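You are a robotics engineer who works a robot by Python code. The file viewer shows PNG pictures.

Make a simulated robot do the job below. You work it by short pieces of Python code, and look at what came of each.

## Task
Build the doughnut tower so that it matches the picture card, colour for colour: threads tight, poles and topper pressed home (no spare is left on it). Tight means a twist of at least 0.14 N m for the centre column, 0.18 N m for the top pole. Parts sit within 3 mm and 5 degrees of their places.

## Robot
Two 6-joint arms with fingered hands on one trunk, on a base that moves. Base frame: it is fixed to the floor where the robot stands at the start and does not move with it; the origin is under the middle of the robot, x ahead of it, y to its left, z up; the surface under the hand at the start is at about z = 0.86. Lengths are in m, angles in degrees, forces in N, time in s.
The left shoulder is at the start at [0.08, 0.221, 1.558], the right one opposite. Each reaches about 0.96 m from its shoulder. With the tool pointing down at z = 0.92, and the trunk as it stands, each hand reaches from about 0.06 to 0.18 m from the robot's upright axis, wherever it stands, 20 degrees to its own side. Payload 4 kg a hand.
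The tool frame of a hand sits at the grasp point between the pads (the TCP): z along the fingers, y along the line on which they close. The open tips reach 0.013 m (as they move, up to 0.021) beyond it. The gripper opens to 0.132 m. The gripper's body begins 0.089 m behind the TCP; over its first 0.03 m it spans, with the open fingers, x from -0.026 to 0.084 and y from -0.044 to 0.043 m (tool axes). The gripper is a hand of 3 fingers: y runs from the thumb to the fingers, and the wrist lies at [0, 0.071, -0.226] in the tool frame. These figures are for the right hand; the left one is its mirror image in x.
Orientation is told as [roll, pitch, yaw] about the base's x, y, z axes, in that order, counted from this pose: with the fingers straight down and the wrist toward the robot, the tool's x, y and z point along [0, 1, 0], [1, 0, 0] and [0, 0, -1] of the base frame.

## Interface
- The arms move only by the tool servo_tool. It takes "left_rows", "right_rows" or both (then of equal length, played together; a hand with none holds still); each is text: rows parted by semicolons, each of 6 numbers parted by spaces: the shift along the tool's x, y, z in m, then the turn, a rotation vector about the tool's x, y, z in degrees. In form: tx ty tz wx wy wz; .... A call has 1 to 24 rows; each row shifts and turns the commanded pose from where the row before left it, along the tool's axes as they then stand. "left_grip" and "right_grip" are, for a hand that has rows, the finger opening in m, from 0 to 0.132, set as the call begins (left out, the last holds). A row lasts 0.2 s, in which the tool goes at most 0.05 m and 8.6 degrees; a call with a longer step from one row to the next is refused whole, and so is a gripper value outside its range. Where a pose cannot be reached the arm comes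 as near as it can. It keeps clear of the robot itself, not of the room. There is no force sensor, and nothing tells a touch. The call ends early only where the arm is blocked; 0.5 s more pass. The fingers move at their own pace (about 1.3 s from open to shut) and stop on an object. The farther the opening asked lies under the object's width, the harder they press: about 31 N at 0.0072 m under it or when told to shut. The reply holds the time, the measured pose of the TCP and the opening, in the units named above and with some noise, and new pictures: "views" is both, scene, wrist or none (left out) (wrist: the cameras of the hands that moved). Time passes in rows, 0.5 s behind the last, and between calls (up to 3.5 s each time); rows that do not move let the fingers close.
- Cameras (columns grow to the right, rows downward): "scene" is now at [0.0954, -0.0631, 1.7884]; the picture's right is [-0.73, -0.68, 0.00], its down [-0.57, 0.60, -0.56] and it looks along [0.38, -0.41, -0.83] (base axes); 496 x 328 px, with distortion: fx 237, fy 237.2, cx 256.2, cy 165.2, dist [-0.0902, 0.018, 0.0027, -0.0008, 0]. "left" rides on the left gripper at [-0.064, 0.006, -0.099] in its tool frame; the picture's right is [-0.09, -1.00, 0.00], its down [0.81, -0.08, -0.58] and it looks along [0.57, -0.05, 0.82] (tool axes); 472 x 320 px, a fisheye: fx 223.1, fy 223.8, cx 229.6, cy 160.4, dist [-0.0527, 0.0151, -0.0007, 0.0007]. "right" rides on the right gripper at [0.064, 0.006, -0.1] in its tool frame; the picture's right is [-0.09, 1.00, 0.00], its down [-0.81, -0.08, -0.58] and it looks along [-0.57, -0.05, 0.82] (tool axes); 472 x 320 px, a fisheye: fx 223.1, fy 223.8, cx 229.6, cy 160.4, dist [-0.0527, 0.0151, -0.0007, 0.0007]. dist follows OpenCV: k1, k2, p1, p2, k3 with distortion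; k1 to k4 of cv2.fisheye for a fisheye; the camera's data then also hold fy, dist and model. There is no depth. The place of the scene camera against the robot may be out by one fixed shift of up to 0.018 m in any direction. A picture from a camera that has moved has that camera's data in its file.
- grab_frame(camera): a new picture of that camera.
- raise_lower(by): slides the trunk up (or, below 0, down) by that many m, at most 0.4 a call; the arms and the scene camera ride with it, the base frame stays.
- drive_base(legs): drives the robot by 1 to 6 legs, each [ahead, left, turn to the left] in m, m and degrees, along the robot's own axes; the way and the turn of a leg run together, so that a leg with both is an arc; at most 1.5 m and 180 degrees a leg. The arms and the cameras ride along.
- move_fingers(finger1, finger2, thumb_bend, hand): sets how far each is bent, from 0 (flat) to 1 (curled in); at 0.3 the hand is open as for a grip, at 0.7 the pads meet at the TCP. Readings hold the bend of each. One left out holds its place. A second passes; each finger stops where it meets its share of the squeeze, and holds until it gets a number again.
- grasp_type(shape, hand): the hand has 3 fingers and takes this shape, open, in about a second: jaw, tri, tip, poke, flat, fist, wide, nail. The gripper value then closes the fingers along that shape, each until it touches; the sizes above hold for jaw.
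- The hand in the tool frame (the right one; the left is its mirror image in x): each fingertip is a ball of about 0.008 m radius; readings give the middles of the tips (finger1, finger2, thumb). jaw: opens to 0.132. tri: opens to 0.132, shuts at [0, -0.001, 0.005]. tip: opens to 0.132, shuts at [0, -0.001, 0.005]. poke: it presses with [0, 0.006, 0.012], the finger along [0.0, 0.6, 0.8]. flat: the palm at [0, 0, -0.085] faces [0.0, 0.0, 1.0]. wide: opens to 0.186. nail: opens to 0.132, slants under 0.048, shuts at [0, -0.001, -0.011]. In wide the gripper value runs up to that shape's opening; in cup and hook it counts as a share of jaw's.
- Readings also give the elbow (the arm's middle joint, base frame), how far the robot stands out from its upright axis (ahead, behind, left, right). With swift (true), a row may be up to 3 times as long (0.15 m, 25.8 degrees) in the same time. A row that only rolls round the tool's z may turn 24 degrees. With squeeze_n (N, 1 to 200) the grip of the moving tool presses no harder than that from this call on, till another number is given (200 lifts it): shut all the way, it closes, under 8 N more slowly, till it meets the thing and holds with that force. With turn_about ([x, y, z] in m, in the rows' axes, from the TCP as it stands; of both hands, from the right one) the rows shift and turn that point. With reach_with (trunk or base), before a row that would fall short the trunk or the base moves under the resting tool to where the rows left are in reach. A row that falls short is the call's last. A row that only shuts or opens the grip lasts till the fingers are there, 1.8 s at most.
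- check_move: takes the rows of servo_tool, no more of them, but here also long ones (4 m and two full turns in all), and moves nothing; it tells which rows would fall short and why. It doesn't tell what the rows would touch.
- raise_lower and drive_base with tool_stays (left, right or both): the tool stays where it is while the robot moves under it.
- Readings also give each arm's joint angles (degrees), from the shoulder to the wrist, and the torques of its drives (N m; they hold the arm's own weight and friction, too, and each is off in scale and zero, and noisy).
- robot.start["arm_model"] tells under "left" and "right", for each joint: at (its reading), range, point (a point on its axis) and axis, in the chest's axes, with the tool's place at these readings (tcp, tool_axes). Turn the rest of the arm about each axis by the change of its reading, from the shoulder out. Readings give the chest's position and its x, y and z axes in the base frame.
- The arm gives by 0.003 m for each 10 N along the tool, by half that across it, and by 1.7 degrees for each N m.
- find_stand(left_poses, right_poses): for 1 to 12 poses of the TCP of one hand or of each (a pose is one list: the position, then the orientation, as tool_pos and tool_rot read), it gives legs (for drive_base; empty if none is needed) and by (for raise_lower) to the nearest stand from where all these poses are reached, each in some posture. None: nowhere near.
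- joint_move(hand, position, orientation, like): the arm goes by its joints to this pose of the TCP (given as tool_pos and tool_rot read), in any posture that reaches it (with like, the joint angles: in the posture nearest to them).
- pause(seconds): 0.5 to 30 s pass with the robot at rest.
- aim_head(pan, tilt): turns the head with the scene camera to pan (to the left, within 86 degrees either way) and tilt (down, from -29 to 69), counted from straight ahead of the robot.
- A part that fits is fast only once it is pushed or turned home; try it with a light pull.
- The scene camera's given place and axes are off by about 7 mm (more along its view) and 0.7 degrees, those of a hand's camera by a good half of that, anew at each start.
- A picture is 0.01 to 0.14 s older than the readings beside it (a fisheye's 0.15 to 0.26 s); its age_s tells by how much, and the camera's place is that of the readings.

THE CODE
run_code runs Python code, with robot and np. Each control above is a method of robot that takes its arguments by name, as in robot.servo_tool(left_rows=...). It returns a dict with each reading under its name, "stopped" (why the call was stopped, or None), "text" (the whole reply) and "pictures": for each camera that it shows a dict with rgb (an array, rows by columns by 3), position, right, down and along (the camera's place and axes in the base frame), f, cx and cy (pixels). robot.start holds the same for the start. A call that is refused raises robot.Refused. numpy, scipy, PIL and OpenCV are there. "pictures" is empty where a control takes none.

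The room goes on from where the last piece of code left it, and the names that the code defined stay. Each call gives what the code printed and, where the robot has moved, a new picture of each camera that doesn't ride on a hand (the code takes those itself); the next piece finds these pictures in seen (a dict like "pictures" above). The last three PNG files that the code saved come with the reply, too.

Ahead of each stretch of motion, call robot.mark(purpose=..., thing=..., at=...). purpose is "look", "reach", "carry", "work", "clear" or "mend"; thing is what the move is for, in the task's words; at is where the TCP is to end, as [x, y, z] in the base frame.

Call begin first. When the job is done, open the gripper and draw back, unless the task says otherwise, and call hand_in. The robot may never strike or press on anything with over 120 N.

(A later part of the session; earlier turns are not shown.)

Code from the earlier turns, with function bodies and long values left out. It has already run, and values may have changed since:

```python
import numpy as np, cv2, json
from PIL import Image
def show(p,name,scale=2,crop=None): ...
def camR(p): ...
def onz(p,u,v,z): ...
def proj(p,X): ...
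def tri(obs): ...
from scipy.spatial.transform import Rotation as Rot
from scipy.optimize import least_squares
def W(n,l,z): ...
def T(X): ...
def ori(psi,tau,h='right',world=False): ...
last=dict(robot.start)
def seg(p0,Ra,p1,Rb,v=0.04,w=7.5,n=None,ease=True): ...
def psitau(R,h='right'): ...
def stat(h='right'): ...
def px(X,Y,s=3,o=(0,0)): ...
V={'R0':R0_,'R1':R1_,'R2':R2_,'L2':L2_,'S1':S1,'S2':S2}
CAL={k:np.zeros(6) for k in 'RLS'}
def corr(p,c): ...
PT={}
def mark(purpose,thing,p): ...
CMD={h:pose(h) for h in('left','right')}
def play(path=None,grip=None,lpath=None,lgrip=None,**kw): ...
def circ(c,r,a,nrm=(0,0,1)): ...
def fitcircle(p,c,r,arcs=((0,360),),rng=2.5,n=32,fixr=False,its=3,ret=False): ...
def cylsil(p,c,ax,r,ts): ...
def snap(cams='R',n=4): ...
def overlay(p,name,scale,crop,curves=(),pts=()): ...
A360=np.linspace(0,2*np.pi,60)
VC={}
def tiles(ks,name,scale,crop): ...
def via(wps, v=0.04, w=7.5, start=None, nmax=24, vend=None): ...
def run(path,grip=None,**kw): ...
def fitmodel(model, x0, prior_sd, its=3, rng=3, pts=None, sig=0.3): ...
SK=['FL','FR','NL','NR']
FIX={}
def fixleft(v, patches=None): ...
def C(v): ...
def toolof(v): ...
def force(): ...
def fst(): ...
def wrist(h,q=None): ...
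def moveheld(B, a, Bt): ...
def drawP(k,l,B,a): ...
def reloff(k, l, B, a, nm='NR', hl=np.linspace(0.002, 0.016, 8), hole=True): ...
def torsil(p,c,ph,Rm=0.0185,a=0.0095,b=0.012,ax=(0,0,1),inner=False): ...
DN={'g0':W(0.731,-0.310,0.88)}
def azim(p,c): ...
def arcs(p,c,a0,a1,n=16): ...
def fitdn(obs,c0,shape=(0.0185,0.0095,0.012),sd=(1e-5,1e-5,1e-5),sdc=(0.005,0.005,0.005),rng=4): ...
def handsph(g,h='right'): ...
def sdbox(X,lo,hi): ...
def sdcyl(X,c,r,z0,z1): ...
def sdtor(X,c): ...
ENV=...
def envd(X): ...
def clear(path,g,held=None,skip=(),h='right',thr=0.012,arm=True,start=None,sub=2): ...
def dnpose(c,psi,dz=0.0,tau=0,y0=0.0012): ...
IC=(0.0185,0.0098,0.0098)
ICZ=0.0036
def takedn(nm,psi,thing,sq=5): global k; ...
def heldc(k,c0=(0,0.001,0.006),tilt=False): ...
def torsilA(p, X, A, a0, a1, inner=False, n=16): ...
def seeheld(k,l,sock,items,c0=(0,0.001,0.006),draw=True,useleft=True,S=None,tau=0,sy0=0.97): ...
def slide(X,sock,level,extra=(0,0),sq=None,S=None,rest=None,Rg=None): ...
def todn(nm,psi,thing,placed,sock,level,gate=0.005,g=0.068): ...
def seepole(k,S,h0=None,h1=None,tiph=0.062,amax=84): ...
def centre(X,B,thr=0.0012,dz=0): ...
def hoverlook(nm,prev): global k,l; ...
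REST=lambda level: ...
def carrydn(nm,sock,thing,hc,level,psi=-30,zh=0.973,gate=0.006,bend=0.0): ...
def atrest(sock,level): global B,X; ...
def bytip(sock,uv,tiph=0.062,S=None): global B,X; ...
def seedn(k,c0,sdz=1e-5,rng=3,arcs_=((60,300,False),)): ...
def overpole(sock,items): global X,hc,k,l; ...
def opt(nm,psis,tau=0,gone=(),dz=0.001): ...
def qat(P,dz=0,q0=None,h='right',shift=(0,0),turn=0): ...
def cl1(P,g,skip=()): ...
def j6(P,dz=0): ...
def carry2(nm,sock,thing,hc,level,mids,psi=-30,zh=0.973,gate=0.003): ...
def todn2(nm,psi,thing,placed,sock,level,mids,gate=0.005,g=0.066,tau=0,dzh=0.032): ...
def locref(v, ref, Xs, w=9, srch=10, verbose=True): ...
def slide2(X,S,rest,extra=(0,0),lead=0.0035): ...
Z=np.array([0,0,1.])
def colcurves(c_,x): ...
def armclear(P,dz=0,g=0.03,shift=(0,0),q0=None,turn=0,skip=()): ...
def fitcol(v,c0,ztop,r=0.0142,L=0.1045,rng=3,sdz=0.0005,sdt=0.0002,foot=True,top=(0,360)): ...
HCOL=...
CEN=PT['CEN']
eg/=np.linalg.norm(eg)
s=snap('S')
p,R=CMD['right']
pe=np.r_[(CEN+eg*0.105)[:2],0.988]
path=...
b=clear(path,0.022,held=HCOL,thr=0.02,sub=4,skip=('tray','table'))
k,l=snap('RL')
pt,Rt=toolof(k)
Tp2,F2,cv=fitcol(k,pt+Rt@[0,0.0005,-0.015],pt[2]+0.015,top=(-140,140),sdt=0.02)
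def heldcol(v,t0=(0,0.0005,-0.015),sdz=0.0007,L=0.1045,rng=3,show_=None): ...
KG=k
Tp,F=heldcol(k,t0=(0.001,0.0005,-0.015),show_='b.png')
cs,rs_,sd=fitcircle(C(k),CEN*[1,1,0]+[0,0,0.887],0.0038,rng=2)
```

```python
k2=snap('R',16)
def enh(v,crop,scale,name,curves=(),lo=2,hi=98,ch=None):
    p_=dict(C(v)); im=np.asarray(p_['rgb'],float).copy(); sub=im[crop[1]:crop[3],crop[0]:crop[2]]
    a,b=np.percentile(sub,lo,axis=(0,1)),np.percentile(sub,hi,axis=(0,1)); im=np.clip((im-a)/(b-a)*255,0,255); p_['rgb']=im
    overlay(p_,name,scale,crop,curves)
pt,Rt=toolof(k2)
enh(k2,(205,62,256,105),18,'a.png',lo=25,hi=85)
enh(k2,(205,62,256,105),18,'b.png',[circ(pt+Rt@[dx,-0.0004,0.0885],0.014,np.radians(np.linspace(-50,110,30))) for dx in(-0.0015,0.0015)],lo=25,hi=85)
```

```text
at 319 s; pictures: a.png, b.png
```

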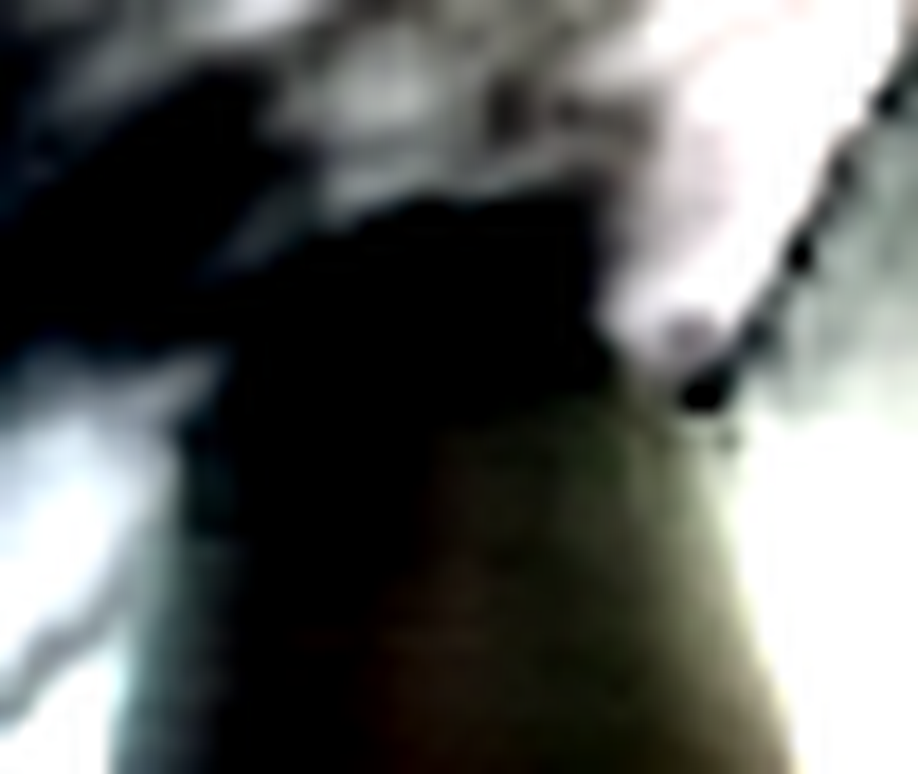

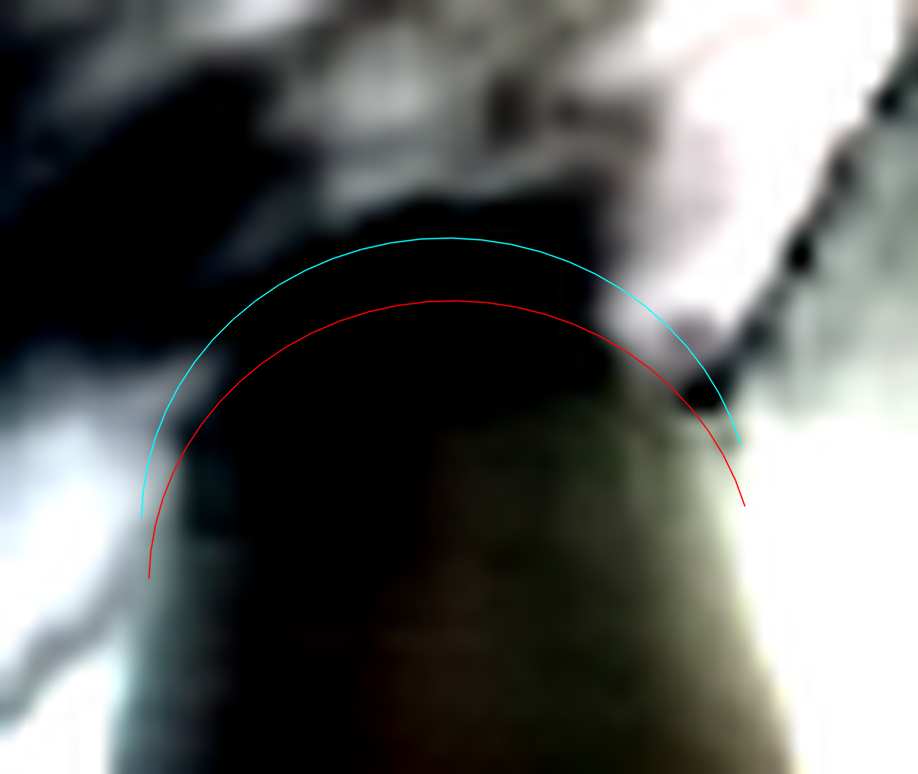

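```python
enh(k2,(205,62,256,105),18,'a.png',[circ(pt+Rt@[dx,-0.0004,0.0885],0.014,np.radians(np.linspace(-50,110,30)))[[0,7,15,22,29]][i:i+1] for dx in(-0.0015,) for i in range(5)],lo=1,hi=70)
overlay(C(l),'b.png',14,(365,40,425,110),cylsil(C(l),F,(Tp-F)/np.linalg.norm(Tp-F),0.014,np.linspace(0,0.1045,10))+cylsil(C(l),pt+Rt@[0.001,0.0,0.088],Z,0.014,np.linspace(0,0.1045,10)))
```

```text
at 319 s; pictures: a.png, b.png
```

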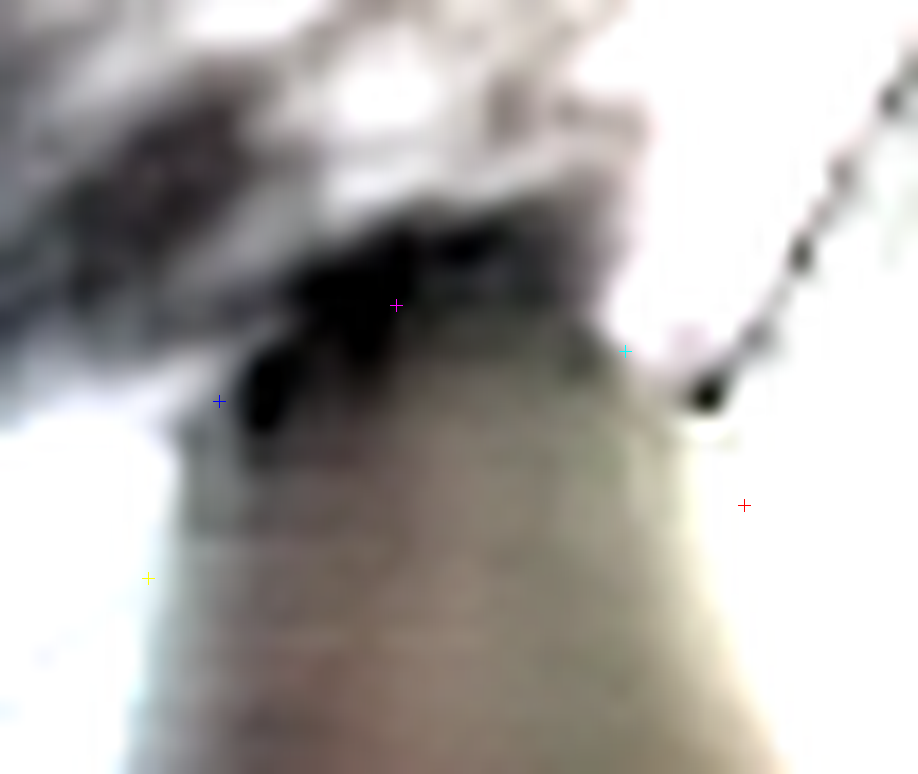

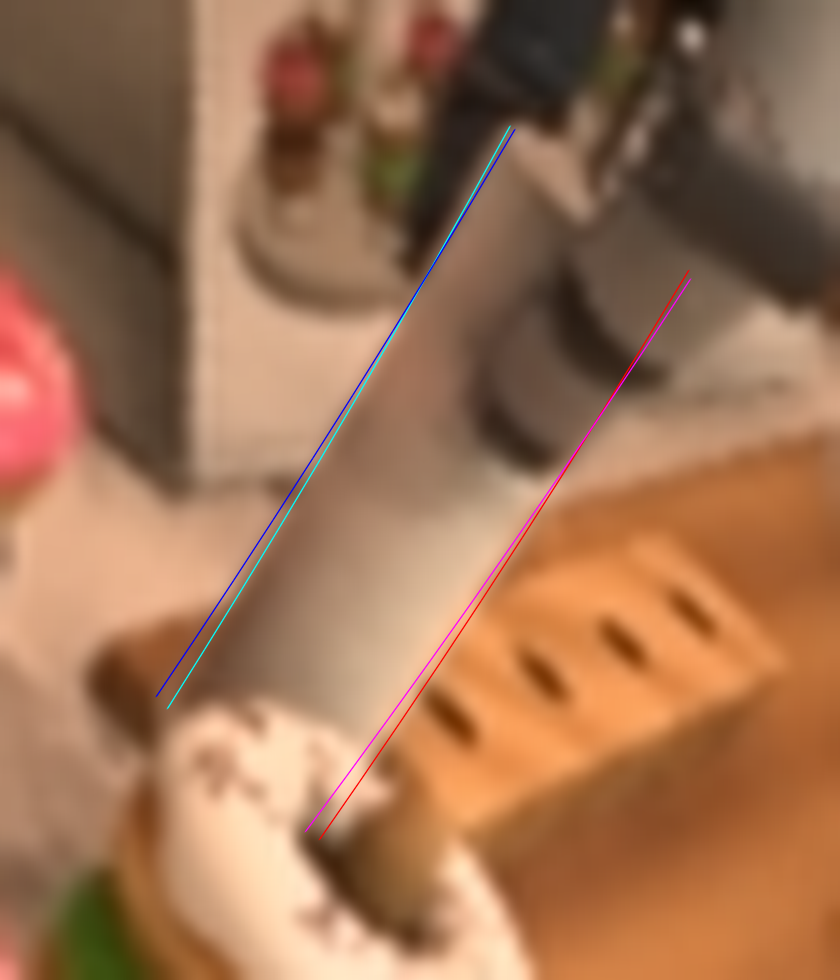

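```python
STUD=cs.copy(); pt,Rt=toolof(KG)
fh=(F-pt)@Rt; ah=((Tp-F)/np.linalg.norm(Tp-F))@Rt
def upright(a_world): return Rot.from_rotvec(np.cross(a_world,Z)).as_matrix()
p,R=CMD['right']; Q=upright(Rt@ah); Rg=Q@R
Fg=np.r_[STUD[:2],0.8925]
pg=p+(Fg-F)-(Q@Rt@fh-Rt@fh)
path=seg(p,R,pg,Rg,n=7)
HC2=np.array([np.r_[fh+ah*u,0.014] for u in np.arange(0.014,0.09,0.006)])
b=clear(path,0.022,held=HC2,thr=0.02,sub=4)
assert min(v[0] for v in b.values())>0.005
play(path); stat()
k,l=snap('RL',8); fixleft(l)
a=C(KG)
REFP=[PT['NR']+[0,0,0.0125+0.0245+0.012]+W(0.0,-0.017,0),PT['NL']+[0,0,0.049]+W(-0.012,0,0),PT['NL']+[0,0,0.062],PT['NR']+[0,0,0.062],onz(a,*px(610,340,3),0.8746)]
locref(k,KG,REFP[:4],srch=7)
Tp,F=heldcol(k,t0=(0.0016,0.0007,-0.016),sdz=0.0005,show_='b.png'); print('foot - stud',(T(F-STUD)*1000).round(1))
overlay(C(k),'a.png',2,(0,0,472,320),[torsil(C(k),DN[n_]+[0,0,ICZ],A360,*IC) for n_ in('NR1','FR1','FL1','NL1')]+[circ(STUD,0.005,A360)])
overlay(C(l),'c.png',10,(325,35,415,135),cylsil(C(l),F,(Tp-F)/np.linalg.norm(Tp-F),0.014,np.linspace(0,0.1045,10))+[np.array([STUD,STUD+[0,0,0.11]])])
```

```text
rows 7 near: NR1 6mm(3,held), NR0 7mm(3,held), FR1 8mm(3,held), FR0 9mm(3,held), shelf 15mm(0,wrist), marble 20mm(6,held) q_end [-17.  42.  53.  39. -99.  84.]
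right T [ 0.8457 -0.1112  0.9811] psi,tau,roll [27.6  1.2  0.8] err mm [ 1.9  1.4 -1.5] deg [-0.16  0.25 -0.39] gap 0.0208 q [-16.9, 41.4, 0.0, 54.0, 39.4, -99.7, 84.5] chest z 1.4724 t 320.7
R157 view corr mm [ 0.7 -0.3  3.7] [ 0.01  0.01 -0.68] scores [0.89, 0.9, 0.72, 0.21] res [ 0.3 -0.6 -0.2  0.5]
top in tool [  1.3   0.7 -16.5] foot in tool [-1.2 -0.6 88. ] tilt [ 0.22 -0.26] [0.24, 0.88, 0.75, 0.8, 0.39, 0.24]
foot - stud [ 2.3  0.8 10.5]
at 321 s; pictures: scene, b.png, a.png, c.png
```

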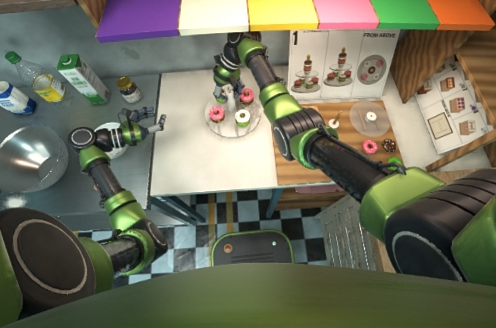

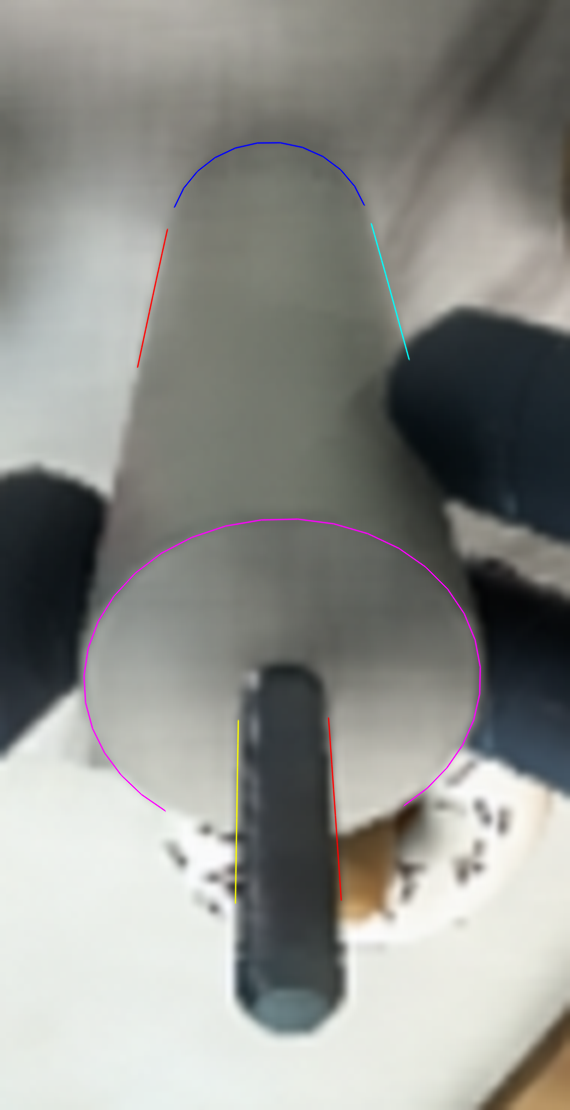

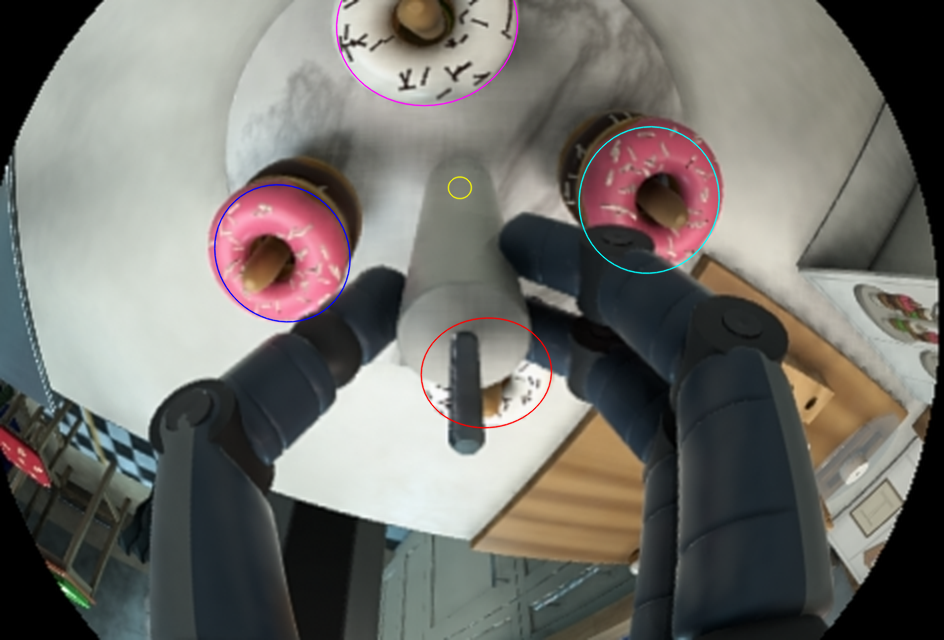

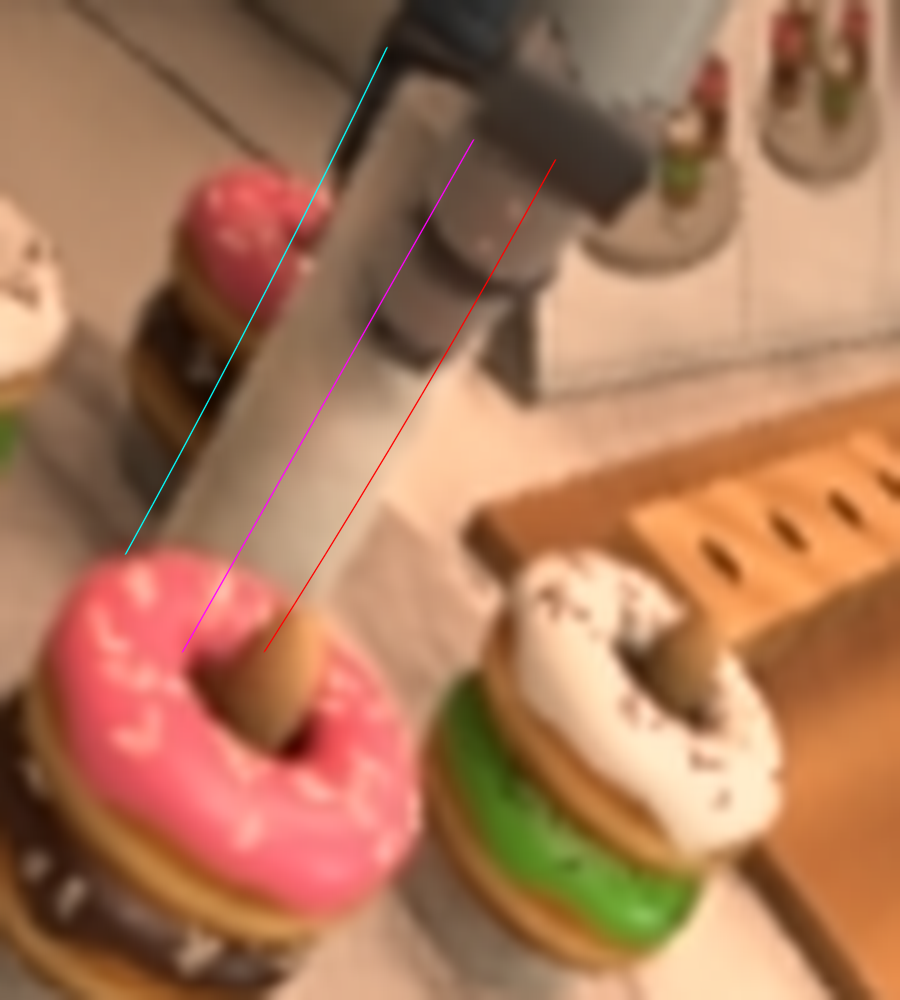

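```python
VC.pop(k,None)
def ortho(v,z=0.8746,half=0.125,res=0.0004,c0=None):
    c0=CEN if c0 is None else c0
    g=np.arange(-half,half,res); Ln,Nn=np.meshgrid(-g,-g); P=np.r_[c0[:2],z]+Nn[...,None]*W(1,0,0)+Ln[...,None]*W(0,1,0)
    uv=proj(C(v),P.reshape(-1,3)).reshape(P.shape[:2]+(2,)).astype(np.float32)
    return cv2.remap(np.asarray(C(v)['rgb'],np.float32),uv[...,0],uv[...,1],cv2.INTER_CUBIC).clip(0,255)
show(np.concatenate([ortho(k2),ortho(k)],1),'a.png',1.2)
ims=[]
for n_ in SK:
    u=proj(C(k),PT[n_]+[0,0,0.062])[0].round().astype(int); u[1]=max(u[1],16)
    overlay(C(k),'t.png',12,(u[0]-16,u[1]-16,u[0]+16,u[1]+16),[circ(PT[n_]+[0,0,0.062],0.0024,A360)]); ims.append(np.array(Image.open('t.png'))); print(n_,u-16)
Image.fromarray(np.concatenate(ims,1)).save('b.png')
ims=[]
for n_ in SK:
    u=proj(C(k2),PT[n_]+[0,0,0.062])[0].round().astype(int); u=np.maximum(u,16)
    overlay(C(k2),'t.png',12,(u[0]-16,u[1]-16,u[0]+16,u[1]+16),[circ(PT[n_]+[0,0,0.062],0.0024,A360)]); ims.append(np.array(Image.open('t.png'))); print(n_,u-16)
Image.fromarray(np.concatenate(ims,1)).save('c.png')
```

```text
FL [192   0]
FR [324  96]
NL [111 128]
NR [229 192]
FL [58  0]
FR [184   0]
NL [14 61]
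NR [107 120]
at 321 s; pictures: b.png, t.png, c.png
```

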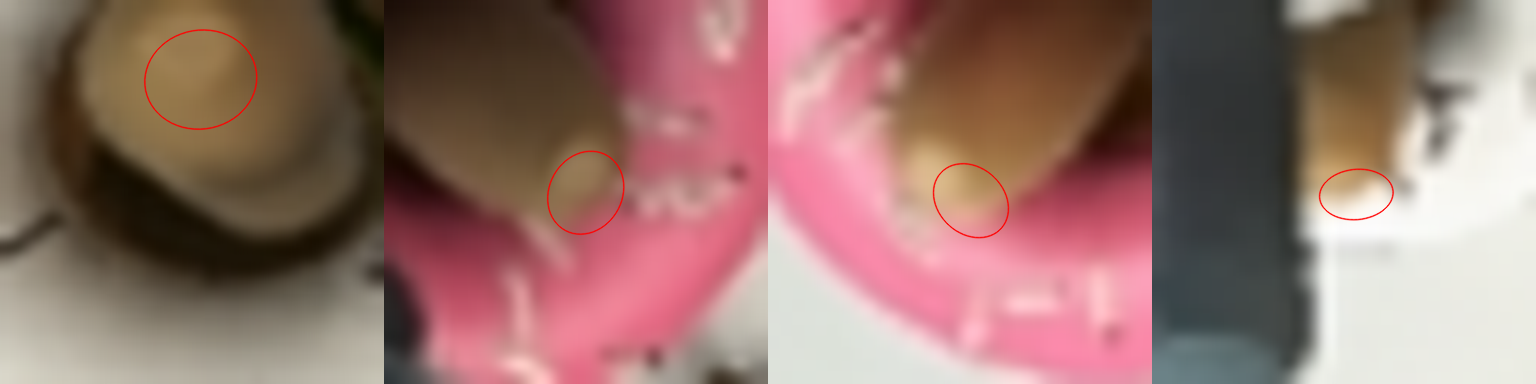

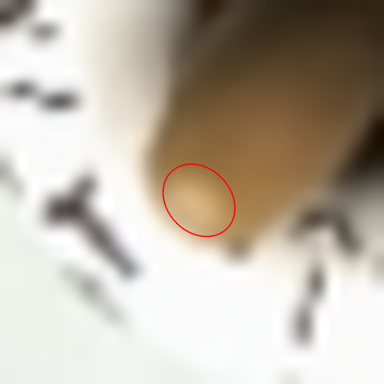

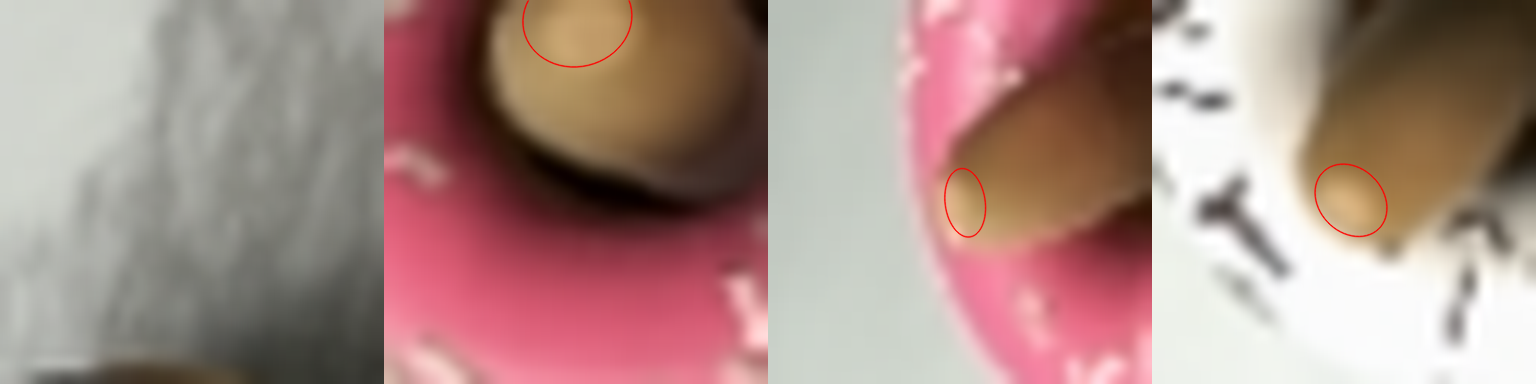

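```python
def loctips(v,obs,verbose=True,sdp=.0015,sdr=.002):
    f=lambda x:np.r_[np.concatenate([(proj(corr(V[v],CAL[v[0]]+x),X)[0]-np.array(u))/0.5 for X,u in obs]),x/np.array([sdp]*3+[sdr]*3)]
    s=least_squares(f,np.zeros(6),x_scale=1e-3); VC[v]=s.x
    if verbose: print(v,'view corr mm',T(camR(V[v])@s.x[:3]*1000).round(1),np.degrees(s.x[3:]).round(2),'res',(s.fun[:-6]*0.5).round(1))
TIP={n_:PT[n_]+[0,0,0.062] for n_ in SK}
loctips(k,[(TIP['FL'],px(195,47,12,(192,0))),(TIP['FR'],px(586-384,165,12,(324,96))),(TIP['NL'],px(940-768,172,12,(111,128))),(TIP['NR'],px(1337-1152,176,12,(229,192)))])
Tp,F=heldcol(k,t0=(0.0016,0.0007,-0.016),sdz=0.0005); print('foot - stud',(T(F-STUD)*1000).round(1))
o1,o2=ortho(k2),ortho(k)
show(np.concatenate([o1,o2],1),'a.png',1.2)
overlay(C(l),'c.png',10,(325,35,415,135),cylsil(C(l),F,(Tp-F)/np.linalg.norm(Tp-F),0.014,np.linspace(0,0.1045,10))+[np.array([STUD,STUD+[0,0,0.11]])])
```

```text
R157 view corr mm [-1.4 -1.1 -0.3] [-0.02  0.1  -0.11] res [-0.7 -0.4 -0.3  0.1  0.8  0.1  0.5  0.2]
top in tool [  1.4   0.7 -16.7] foot in tool [-1.1 -0.6 87.8] tilt [0.11 0.11] [0.25, 0.89, 0.81, 0.91, 0.34, 0.28]
foot - stud [ 0.4 -0.8  6.7]
at 321 s; pictures: a.png, c.png
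```

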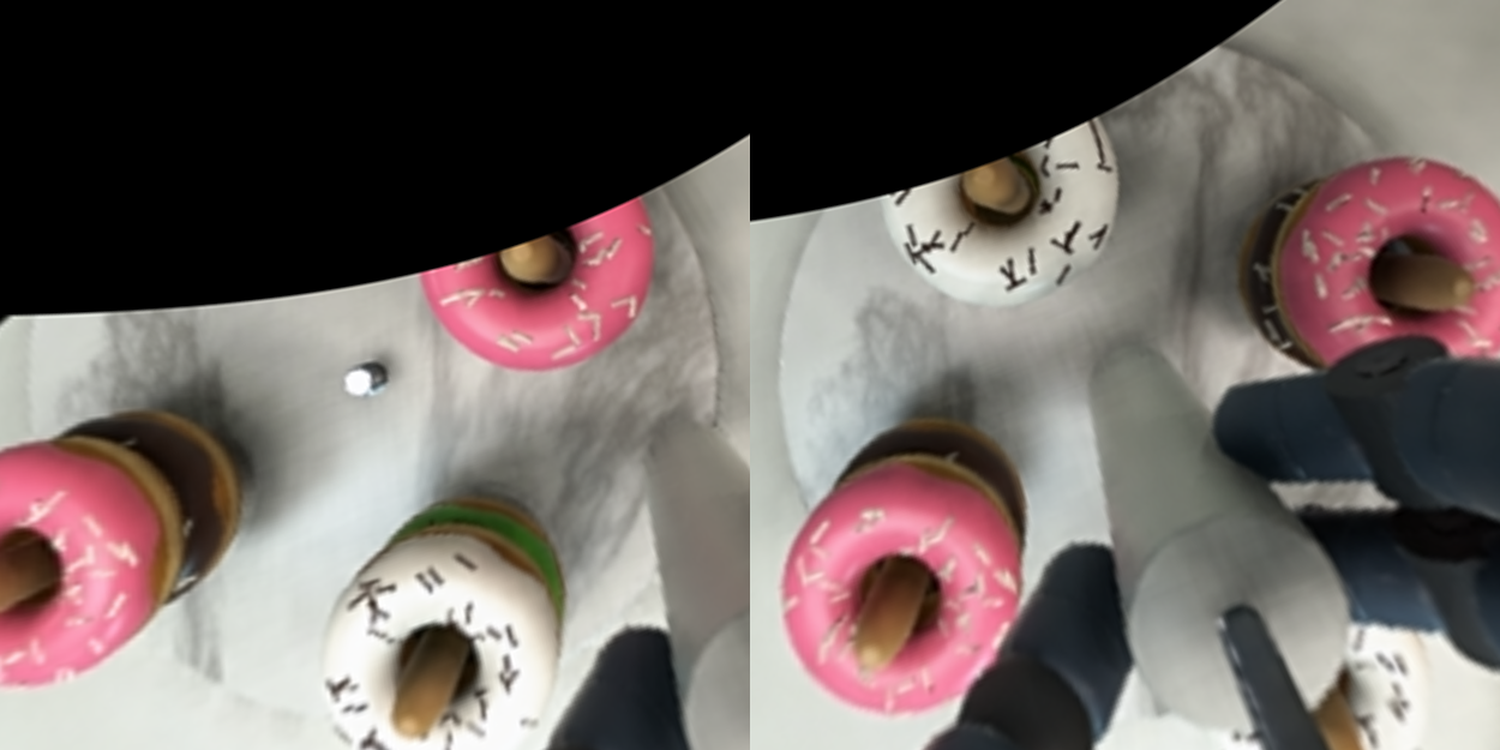

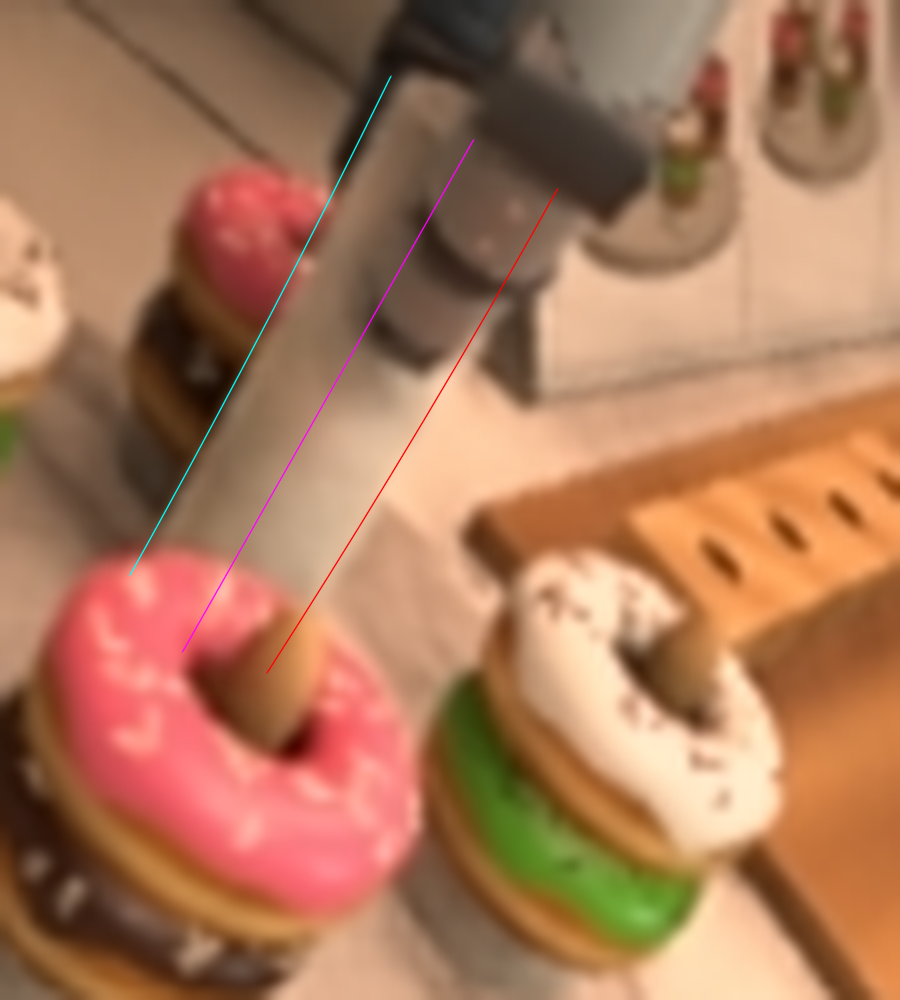

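```python
cands=[v for v in V if v[0]=='L' and v[1:].isdigit() and int(v[1:])>=137]; print(cands)
v='L143' if 'L143' in V else cands[2]
if v not in FIX: fixleft(v)
overlay(C(v),'a.png',24,(328,88,358,116),[circ(STUD,0.004,A360),circ(STUD-[0,0,0.0124],0.005,A360),np.array([STUD-[0,0,0.0124],STUD+[0,0,0.02]])])
a=(Tp-F)/np.linalg.norm(Tp-F)
def m_(x): return [(C(l),X) for X in cylsil(C(l),F+W(x[0],0,0),a,0.014,np.linspace(0.025,0.06,10))]
x,res,E=fitmodel(m_,[0],[0.005],rng=2.5,its=4); print('left camera: column shift along n',x*1000,res)
enh(l,(335,55,385,105),16,'b.png',[X for _,X in m_([0])])
```

```text
['L137', 'L141', 'L142', 'L143', 'L145', 'L146', 'L147', 'L149', 'L150', 'L151', 'L155', 'L157']
left camera: column shift along n [-0.8609] [0.77, 0.09]
at 321 s; pictures: a.png, b.png
```

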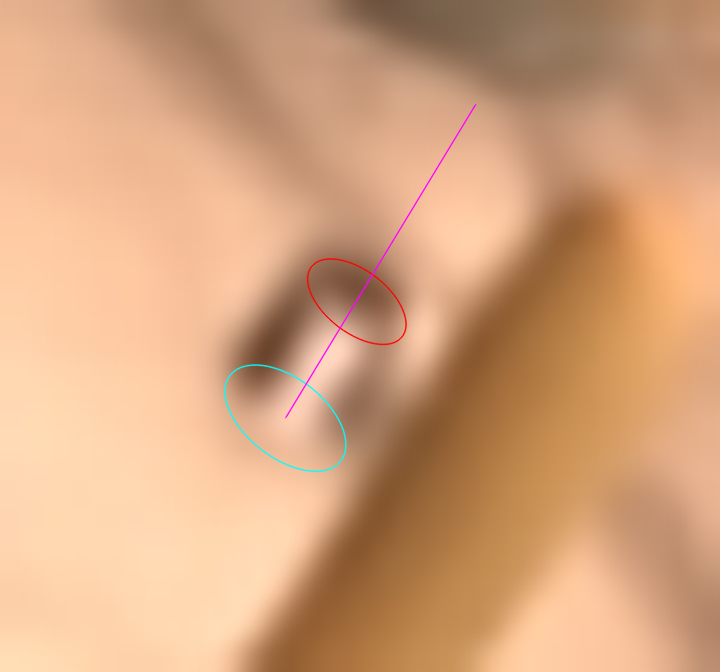

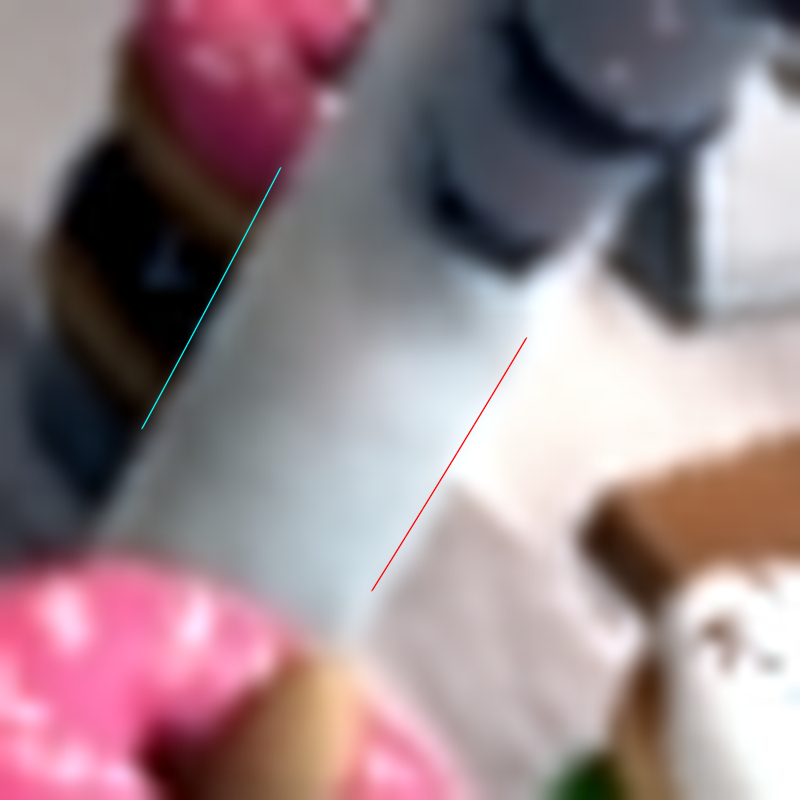

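```python
KA=k; TQ0=np.array(last['right_joint torques']); print(TQ0)
p,R=CMD['right']; d=W(0.0,0.0008,0)
play([(p+d+[0,0,-z],R) for z in(0.003,0.006,0.0085,0.0105)]); stat(); print(last['right_fingertips'],last['right_joint torques'],np.round(force(),1))
k,l=snap('RL',8); fixleft(l)
def towerpts(v):
    a=C(v); return [TIP['NL'],TIP['FR'],PT['FL']+W(-0.015,0.006,0.048),PT['FL']+W(-0.006,-0.018,0.048),PT['NL']+W(0.015,0.008,0.048),PT['FR']+W(0.015,0.008,0.048)]
locref(k,KA,towerpts(KA),srch=7)
Tp,F=heldcol(k,t0=(0.0014,0.0007,-0.0167),sdz=0.002); print('foot - stud',(T(F-STUD)*1000).round(1))
tiles([KA,k],'a.png',4,(170,50,300,240)); tiles(['L157',l],'b.png',8,(335,30,405,115))
```

```text
[-0.7  21.43 -0.57  6.43  0.87  0.01  0.14]
right T [ 0.8462 -0.1094  0.9745] psi,tau,roll [27.6  1.5  0.7] err mm [2.4 2.4 2.4] deg [ 0.07  0.03 -0.39] gap 0.0209 q [-17.0, 41.4, 0.0, 52.8, 39.3, -98.5, 83.7] chest z 1.4722 t 321.8
[[0.0132, 0.0172, 0.0054], [-0.0115, 0.0161, 0.0041], [0.0003, -0.0202, 0.0041]] [-0.65, 18.29, -0.48, 5.15, 0.29, -0.05, 0.13] [5.1 3.7]
R158 view corr mm [-1.1  0.8  1.3] [-0.01  0.01  0.01] scores [0.98, 0.98, 0.99, 0.99, 0.98, 0.93] res [ 0.  -0.1  0.3  0.1 -0.1  0.1  0.  -0.2  0.   0.1 -0.2  0. ]
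top in tool [  1.6   0.5 -17.2] foot in tool [-1.8 -0.3 87.3] tilt [0.31 0.47] [0.3, 0.67, 0.66, 0.69, 0.37, 0.3]
foot - stud [-0.1  1.7  0.8]
at 322 s; pictures: scene, a.png, b.png
```

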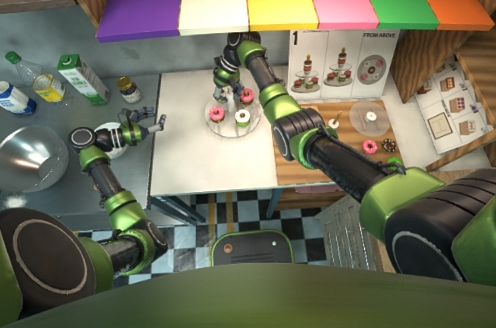

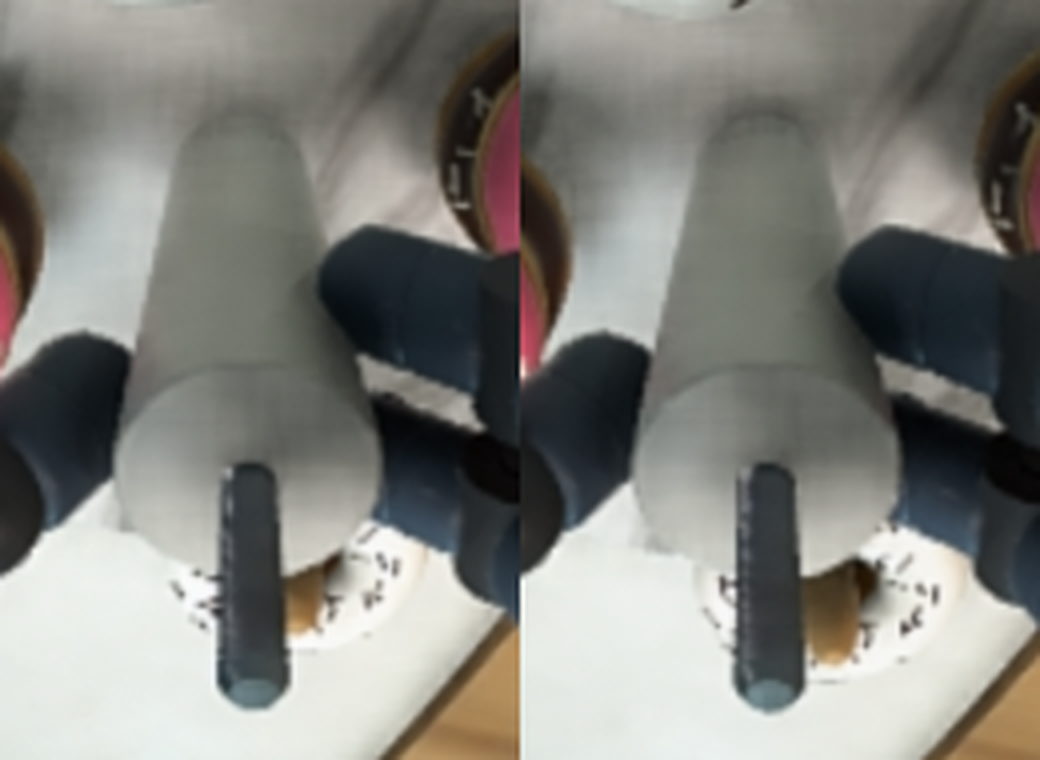

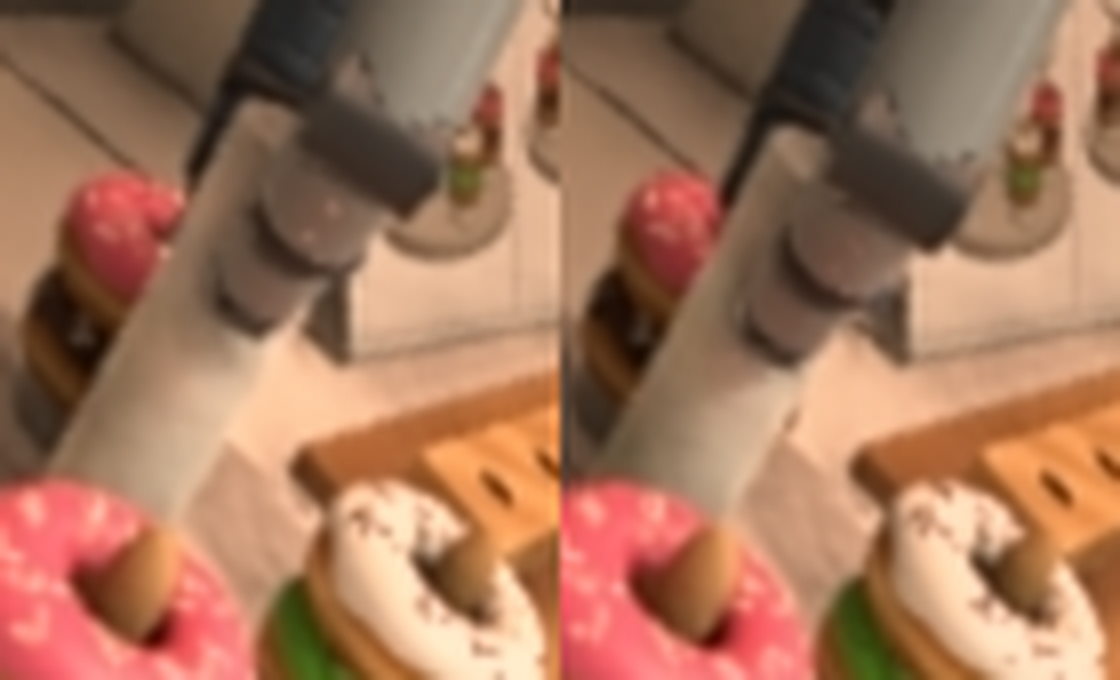

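```python
p,R=CMD['right']; d=W(0.0,-0.0018,0)
play([(p+d*0.6+[0,0,0.004],R),(p+d*1.25+[0,0,0.0045],R),(p+d+[0,0,0.002],R),(p+d+[0,0,-0.0005],R)]); stat(); print(last['right_fingertips'],last['right_joint torques'],np.round(force(),1))
kp=k
k,l=snap('RL',8); fixleft(l)
locref(k,KA,towerpts(KA),srch=7)
Tp,F=heldcol(k,t0=(0.0014,0.0007,-0.0167),sdz=0.002); print('foot - stud',(T(F-STUD)*1000).round(1))
tiles([kp,k],'a.png',4,(170,50,300,240))
```

```text
right T [ 0.845  -0.1138  0.9709] psi,tau,roll [27.7  1.3  0.7] err mm [ 1.2 -0.1 -0.7] deg [-0.03  0.2  -0.29] gap 0.0209 q [-16.8, 41.1, 0.0, 52.9, 39.3, -98.6, 83.5] chest z 1.4719 t 323.0
[[0.0132, 0.0172, 0.0054], [-0.0115, 0.0161, 0.0041], [0.0003, -0.0202, 0.0041]] [-0.15, 21.15, -0.62, 6.67, 0.72, -0.1, 0.13] [ 0.5 -0.7]
R159 view corr mm [-0.6 -0.   1.5] [-0.03  0.03 -0.15] scores [0.99, 0.97, 0.98, 0.99, 0.98, 0.93] res [-0.1  0.1  0.3 -0.1  0.   0.4  0.   0.1  0.  -0.1 -0.1 -0.2]
top in tool [  1.2   0.4 -16.9] foot in tool [-0.8 -0.3 87.6] tilt [-0.21  0.24] [0.41, 0.76, 0.84, 0.77, 0.49, 0.33]
foot - stud [-0.6 -0.4 -2.4]
at 323 s; pictures: scene, a.png
```

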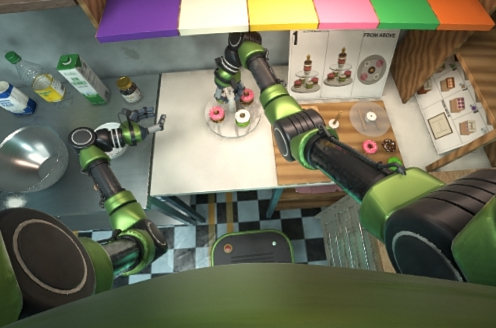

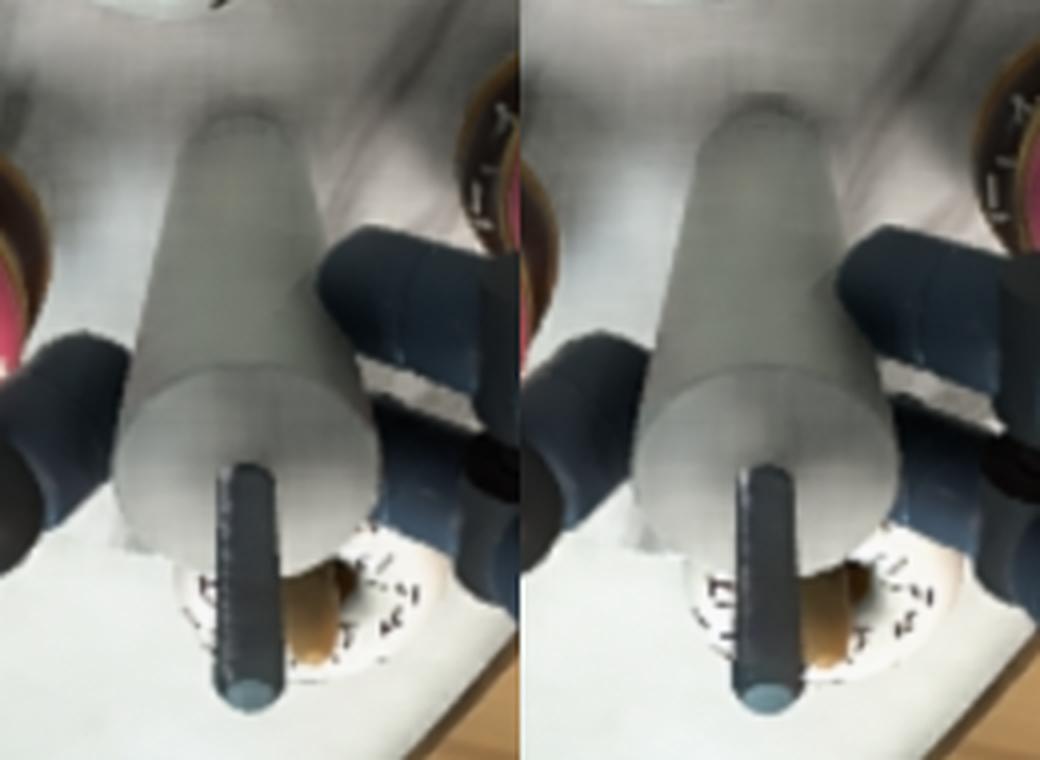

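```python
TQ0=np.array(last['right_joint torques'])
def colstat(ref=None,t0=(0.0012,0.0005,-0.0169),pts=None):
    global k,l,Tp,F
    k,l=snap('RL',8); fixleft(l); ref=ref or KA
    locref(k,ref,pts or towerpts(ref),srch=7)
    Tp,F=heldcol(k,t0=t0,sdz=0.002); print('foot - stud',(T(F-STUD)*1000).round(1))
p,R=CMD['right']
play([(p+[0,0,-z],R) for z in(0.002,0.0038,0.005)]); stat(); print(last['right_fingertips'],last['right_joint torques'],np.round(force(),1))
colstat()
```

```text
right T [ 0.8468 -0.1133  0.9671] psi,tau,roll [27.7  1.4  0.7] err mm [3.1 0.4 0.5] deg [ 0.02  0.11 -0.29] gap 0.0209 q [-16.8, 41.3, 0.0, 51.9, 39.2, -97.9, 82.9] chest z 1.4719 t 323.8
[[0.0122, 0.018, 0.0051], [-0.0123, 0.016, 0.0055], [0.0003, -0.0202, 0.0041]] [-0.57, 20.15, -0.78, 5.57, 0.65, -0.07, 0.11] [1.6 3.2]
R160 view corr mm [-0.6 -0.5  1.1] [-0.02  0.08 -0.06] scores [0.96, 0.98, 0.99, 0.98, 0.98, 0.93] res [-0.2  0.3  0.4  0.  -0.1  0.1 -0.1  0.1  0.5 -0.5 -0.1 -0.2]
top in tool [  1.2   0.8 -16.5] foot in tool [-0.4 -0.9 87.9] tilt [-0.34 -0.58] [0.26, 0.88, 0.79, 0.94, 0.29, 0.4]
foot - stud [ 0.7  0.4 -7.1]
at 324 s; pictures: scene
```

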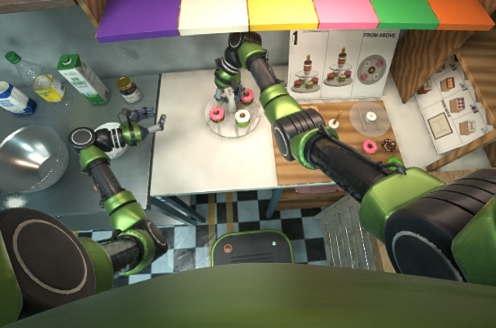

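```python
p,R=CMD['right']
play([(p+W(-0.0004,0,-z),R) for z in(0.002,0.003)]); stat(); print(last['right_fingertips'],last['right_joint torques'],np.round(force(),1))
colstat()
```

```text
right T [ 0.8453 -0.1116  0.9657] psi,tau,roll [27.5  1.6  0.8] err mm [1.9 2.  2.1] deg [ 0.03 -0.11 -0.49] gap 0.0216 q [-16.8, 41.2, 0.0, 51.8, 39.2, -97.6, 82.7] chest z 1.4716 t 324.6
[[0.0122, 0.018, 0.0051], [-0.0124, 0.0159, 0.0038], [0.0001, -0.0189, 0.0042]] [-1.44, 15.62, -0.63, 4.43, 0.53, -0.49, 0.38] [8.9 6.5]
R161 view corr mm [-0.1  0.5  3. ] [-0.04 -0.02 -0.05] scores [0.96, 0.97, 0.99, 0.98, 0.96, 0.91] res [-0.4  0.2  0.4  0.   0.1 -0.  -0.1  0.2  0.1 -0.1 -0.4 -0.2]
top in tool [  2.1   1.1 -18.1] foot in tool [-0.5 -0.6 86.4] tilt [-0.03 -0.22] [0.31, 0.85, 0.87, 0.94, 0.42, 0.36]
foot - stud [ 0.8  0.3 -6.2]
at 325 s; pictures: scene
```

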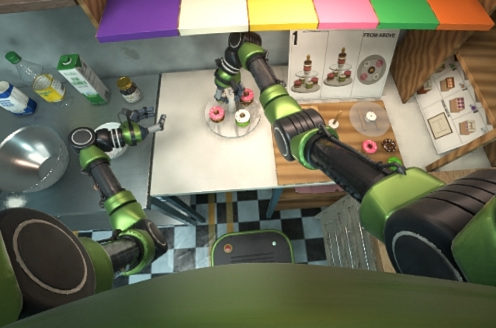

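```python
def turnpath(P0,psi1,e,dz=0.0,step=8.0,lift0=0.0,upr=True):
    # turn about the vertical through the tool point e; the hand comes upright on the way
    p,R=P0; c=p+R@e; psi0=psitau(R)[0]; R1=ori(psi1,0) if upr else Rot.from_euler('z',psi1-psi0,degrees=True).as_matrix()@R
    out=[]
    for q,Rr in seg(c,R,c+[0,0,dz],R1,w=step):
        out.append((q-Rr@e+[0,0,lift0],Rr))
    return out
mark('work','centre column',CMD['right'][0])
ECOL=np.array([0.0008,0.0005,0.005])
path=turnpath(CMD['right'],-55,ECOL,dz=-0.0003,lift0=0.001)
clear(path,0.022)
play(path); stat(); print(last['right_fingertips'],last['right_joint torques'])
k,l=snap('RL',8); fixleft(l)
Tp,F=heldcol(k,t0=(0.001,0.0005,-0.017),sdz=0.002); print('foot - stud',(T(F-STUD)*1000).round(1))
overlay(C(k),'a.png',2,(0,0,472,320),[circ(TIP[n_],0.0024,A360) for n_ in SK]); tiles(['L161',l],'b.png',5,(290,30,410,150))
```

```text
rows 14 near: nothing q_end [-22.  28.  74.  10. -63. 166.]
right T [ 0.8464 -0.111   0.967 ] psi,tau,roll [-55.1   0.1  -0.4] err mm [1.9 1.7 2.7] deg [ 0.15 -0.39 -0.1 ] gap 0.0208 q [-21.8, 27.3, 0.0, 75.2, 9.1, -63.1, 166.0] chest z 1.4715 t 328.0
[[0.0119, 0.0169, 0.005], [-0.0121, 0.0148, 0.0053], [0.0006, -0.0205, 0.0034]] [-0.5, 15.15, -0.5, 5.17, -0.08, -0.19, 0.22]
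top in tool [  1.4   0.3 -17.5] foot in tool [ 1.1  0.3 87. ] tilt [-0.19 -0.16] [0.62, 0.88, 0.41, 0.39, 0.65, 1.26]
foot - stud [ 1.1  0.3 -8.9]
at 328 s; pictures: scene, a.png, b.png
```

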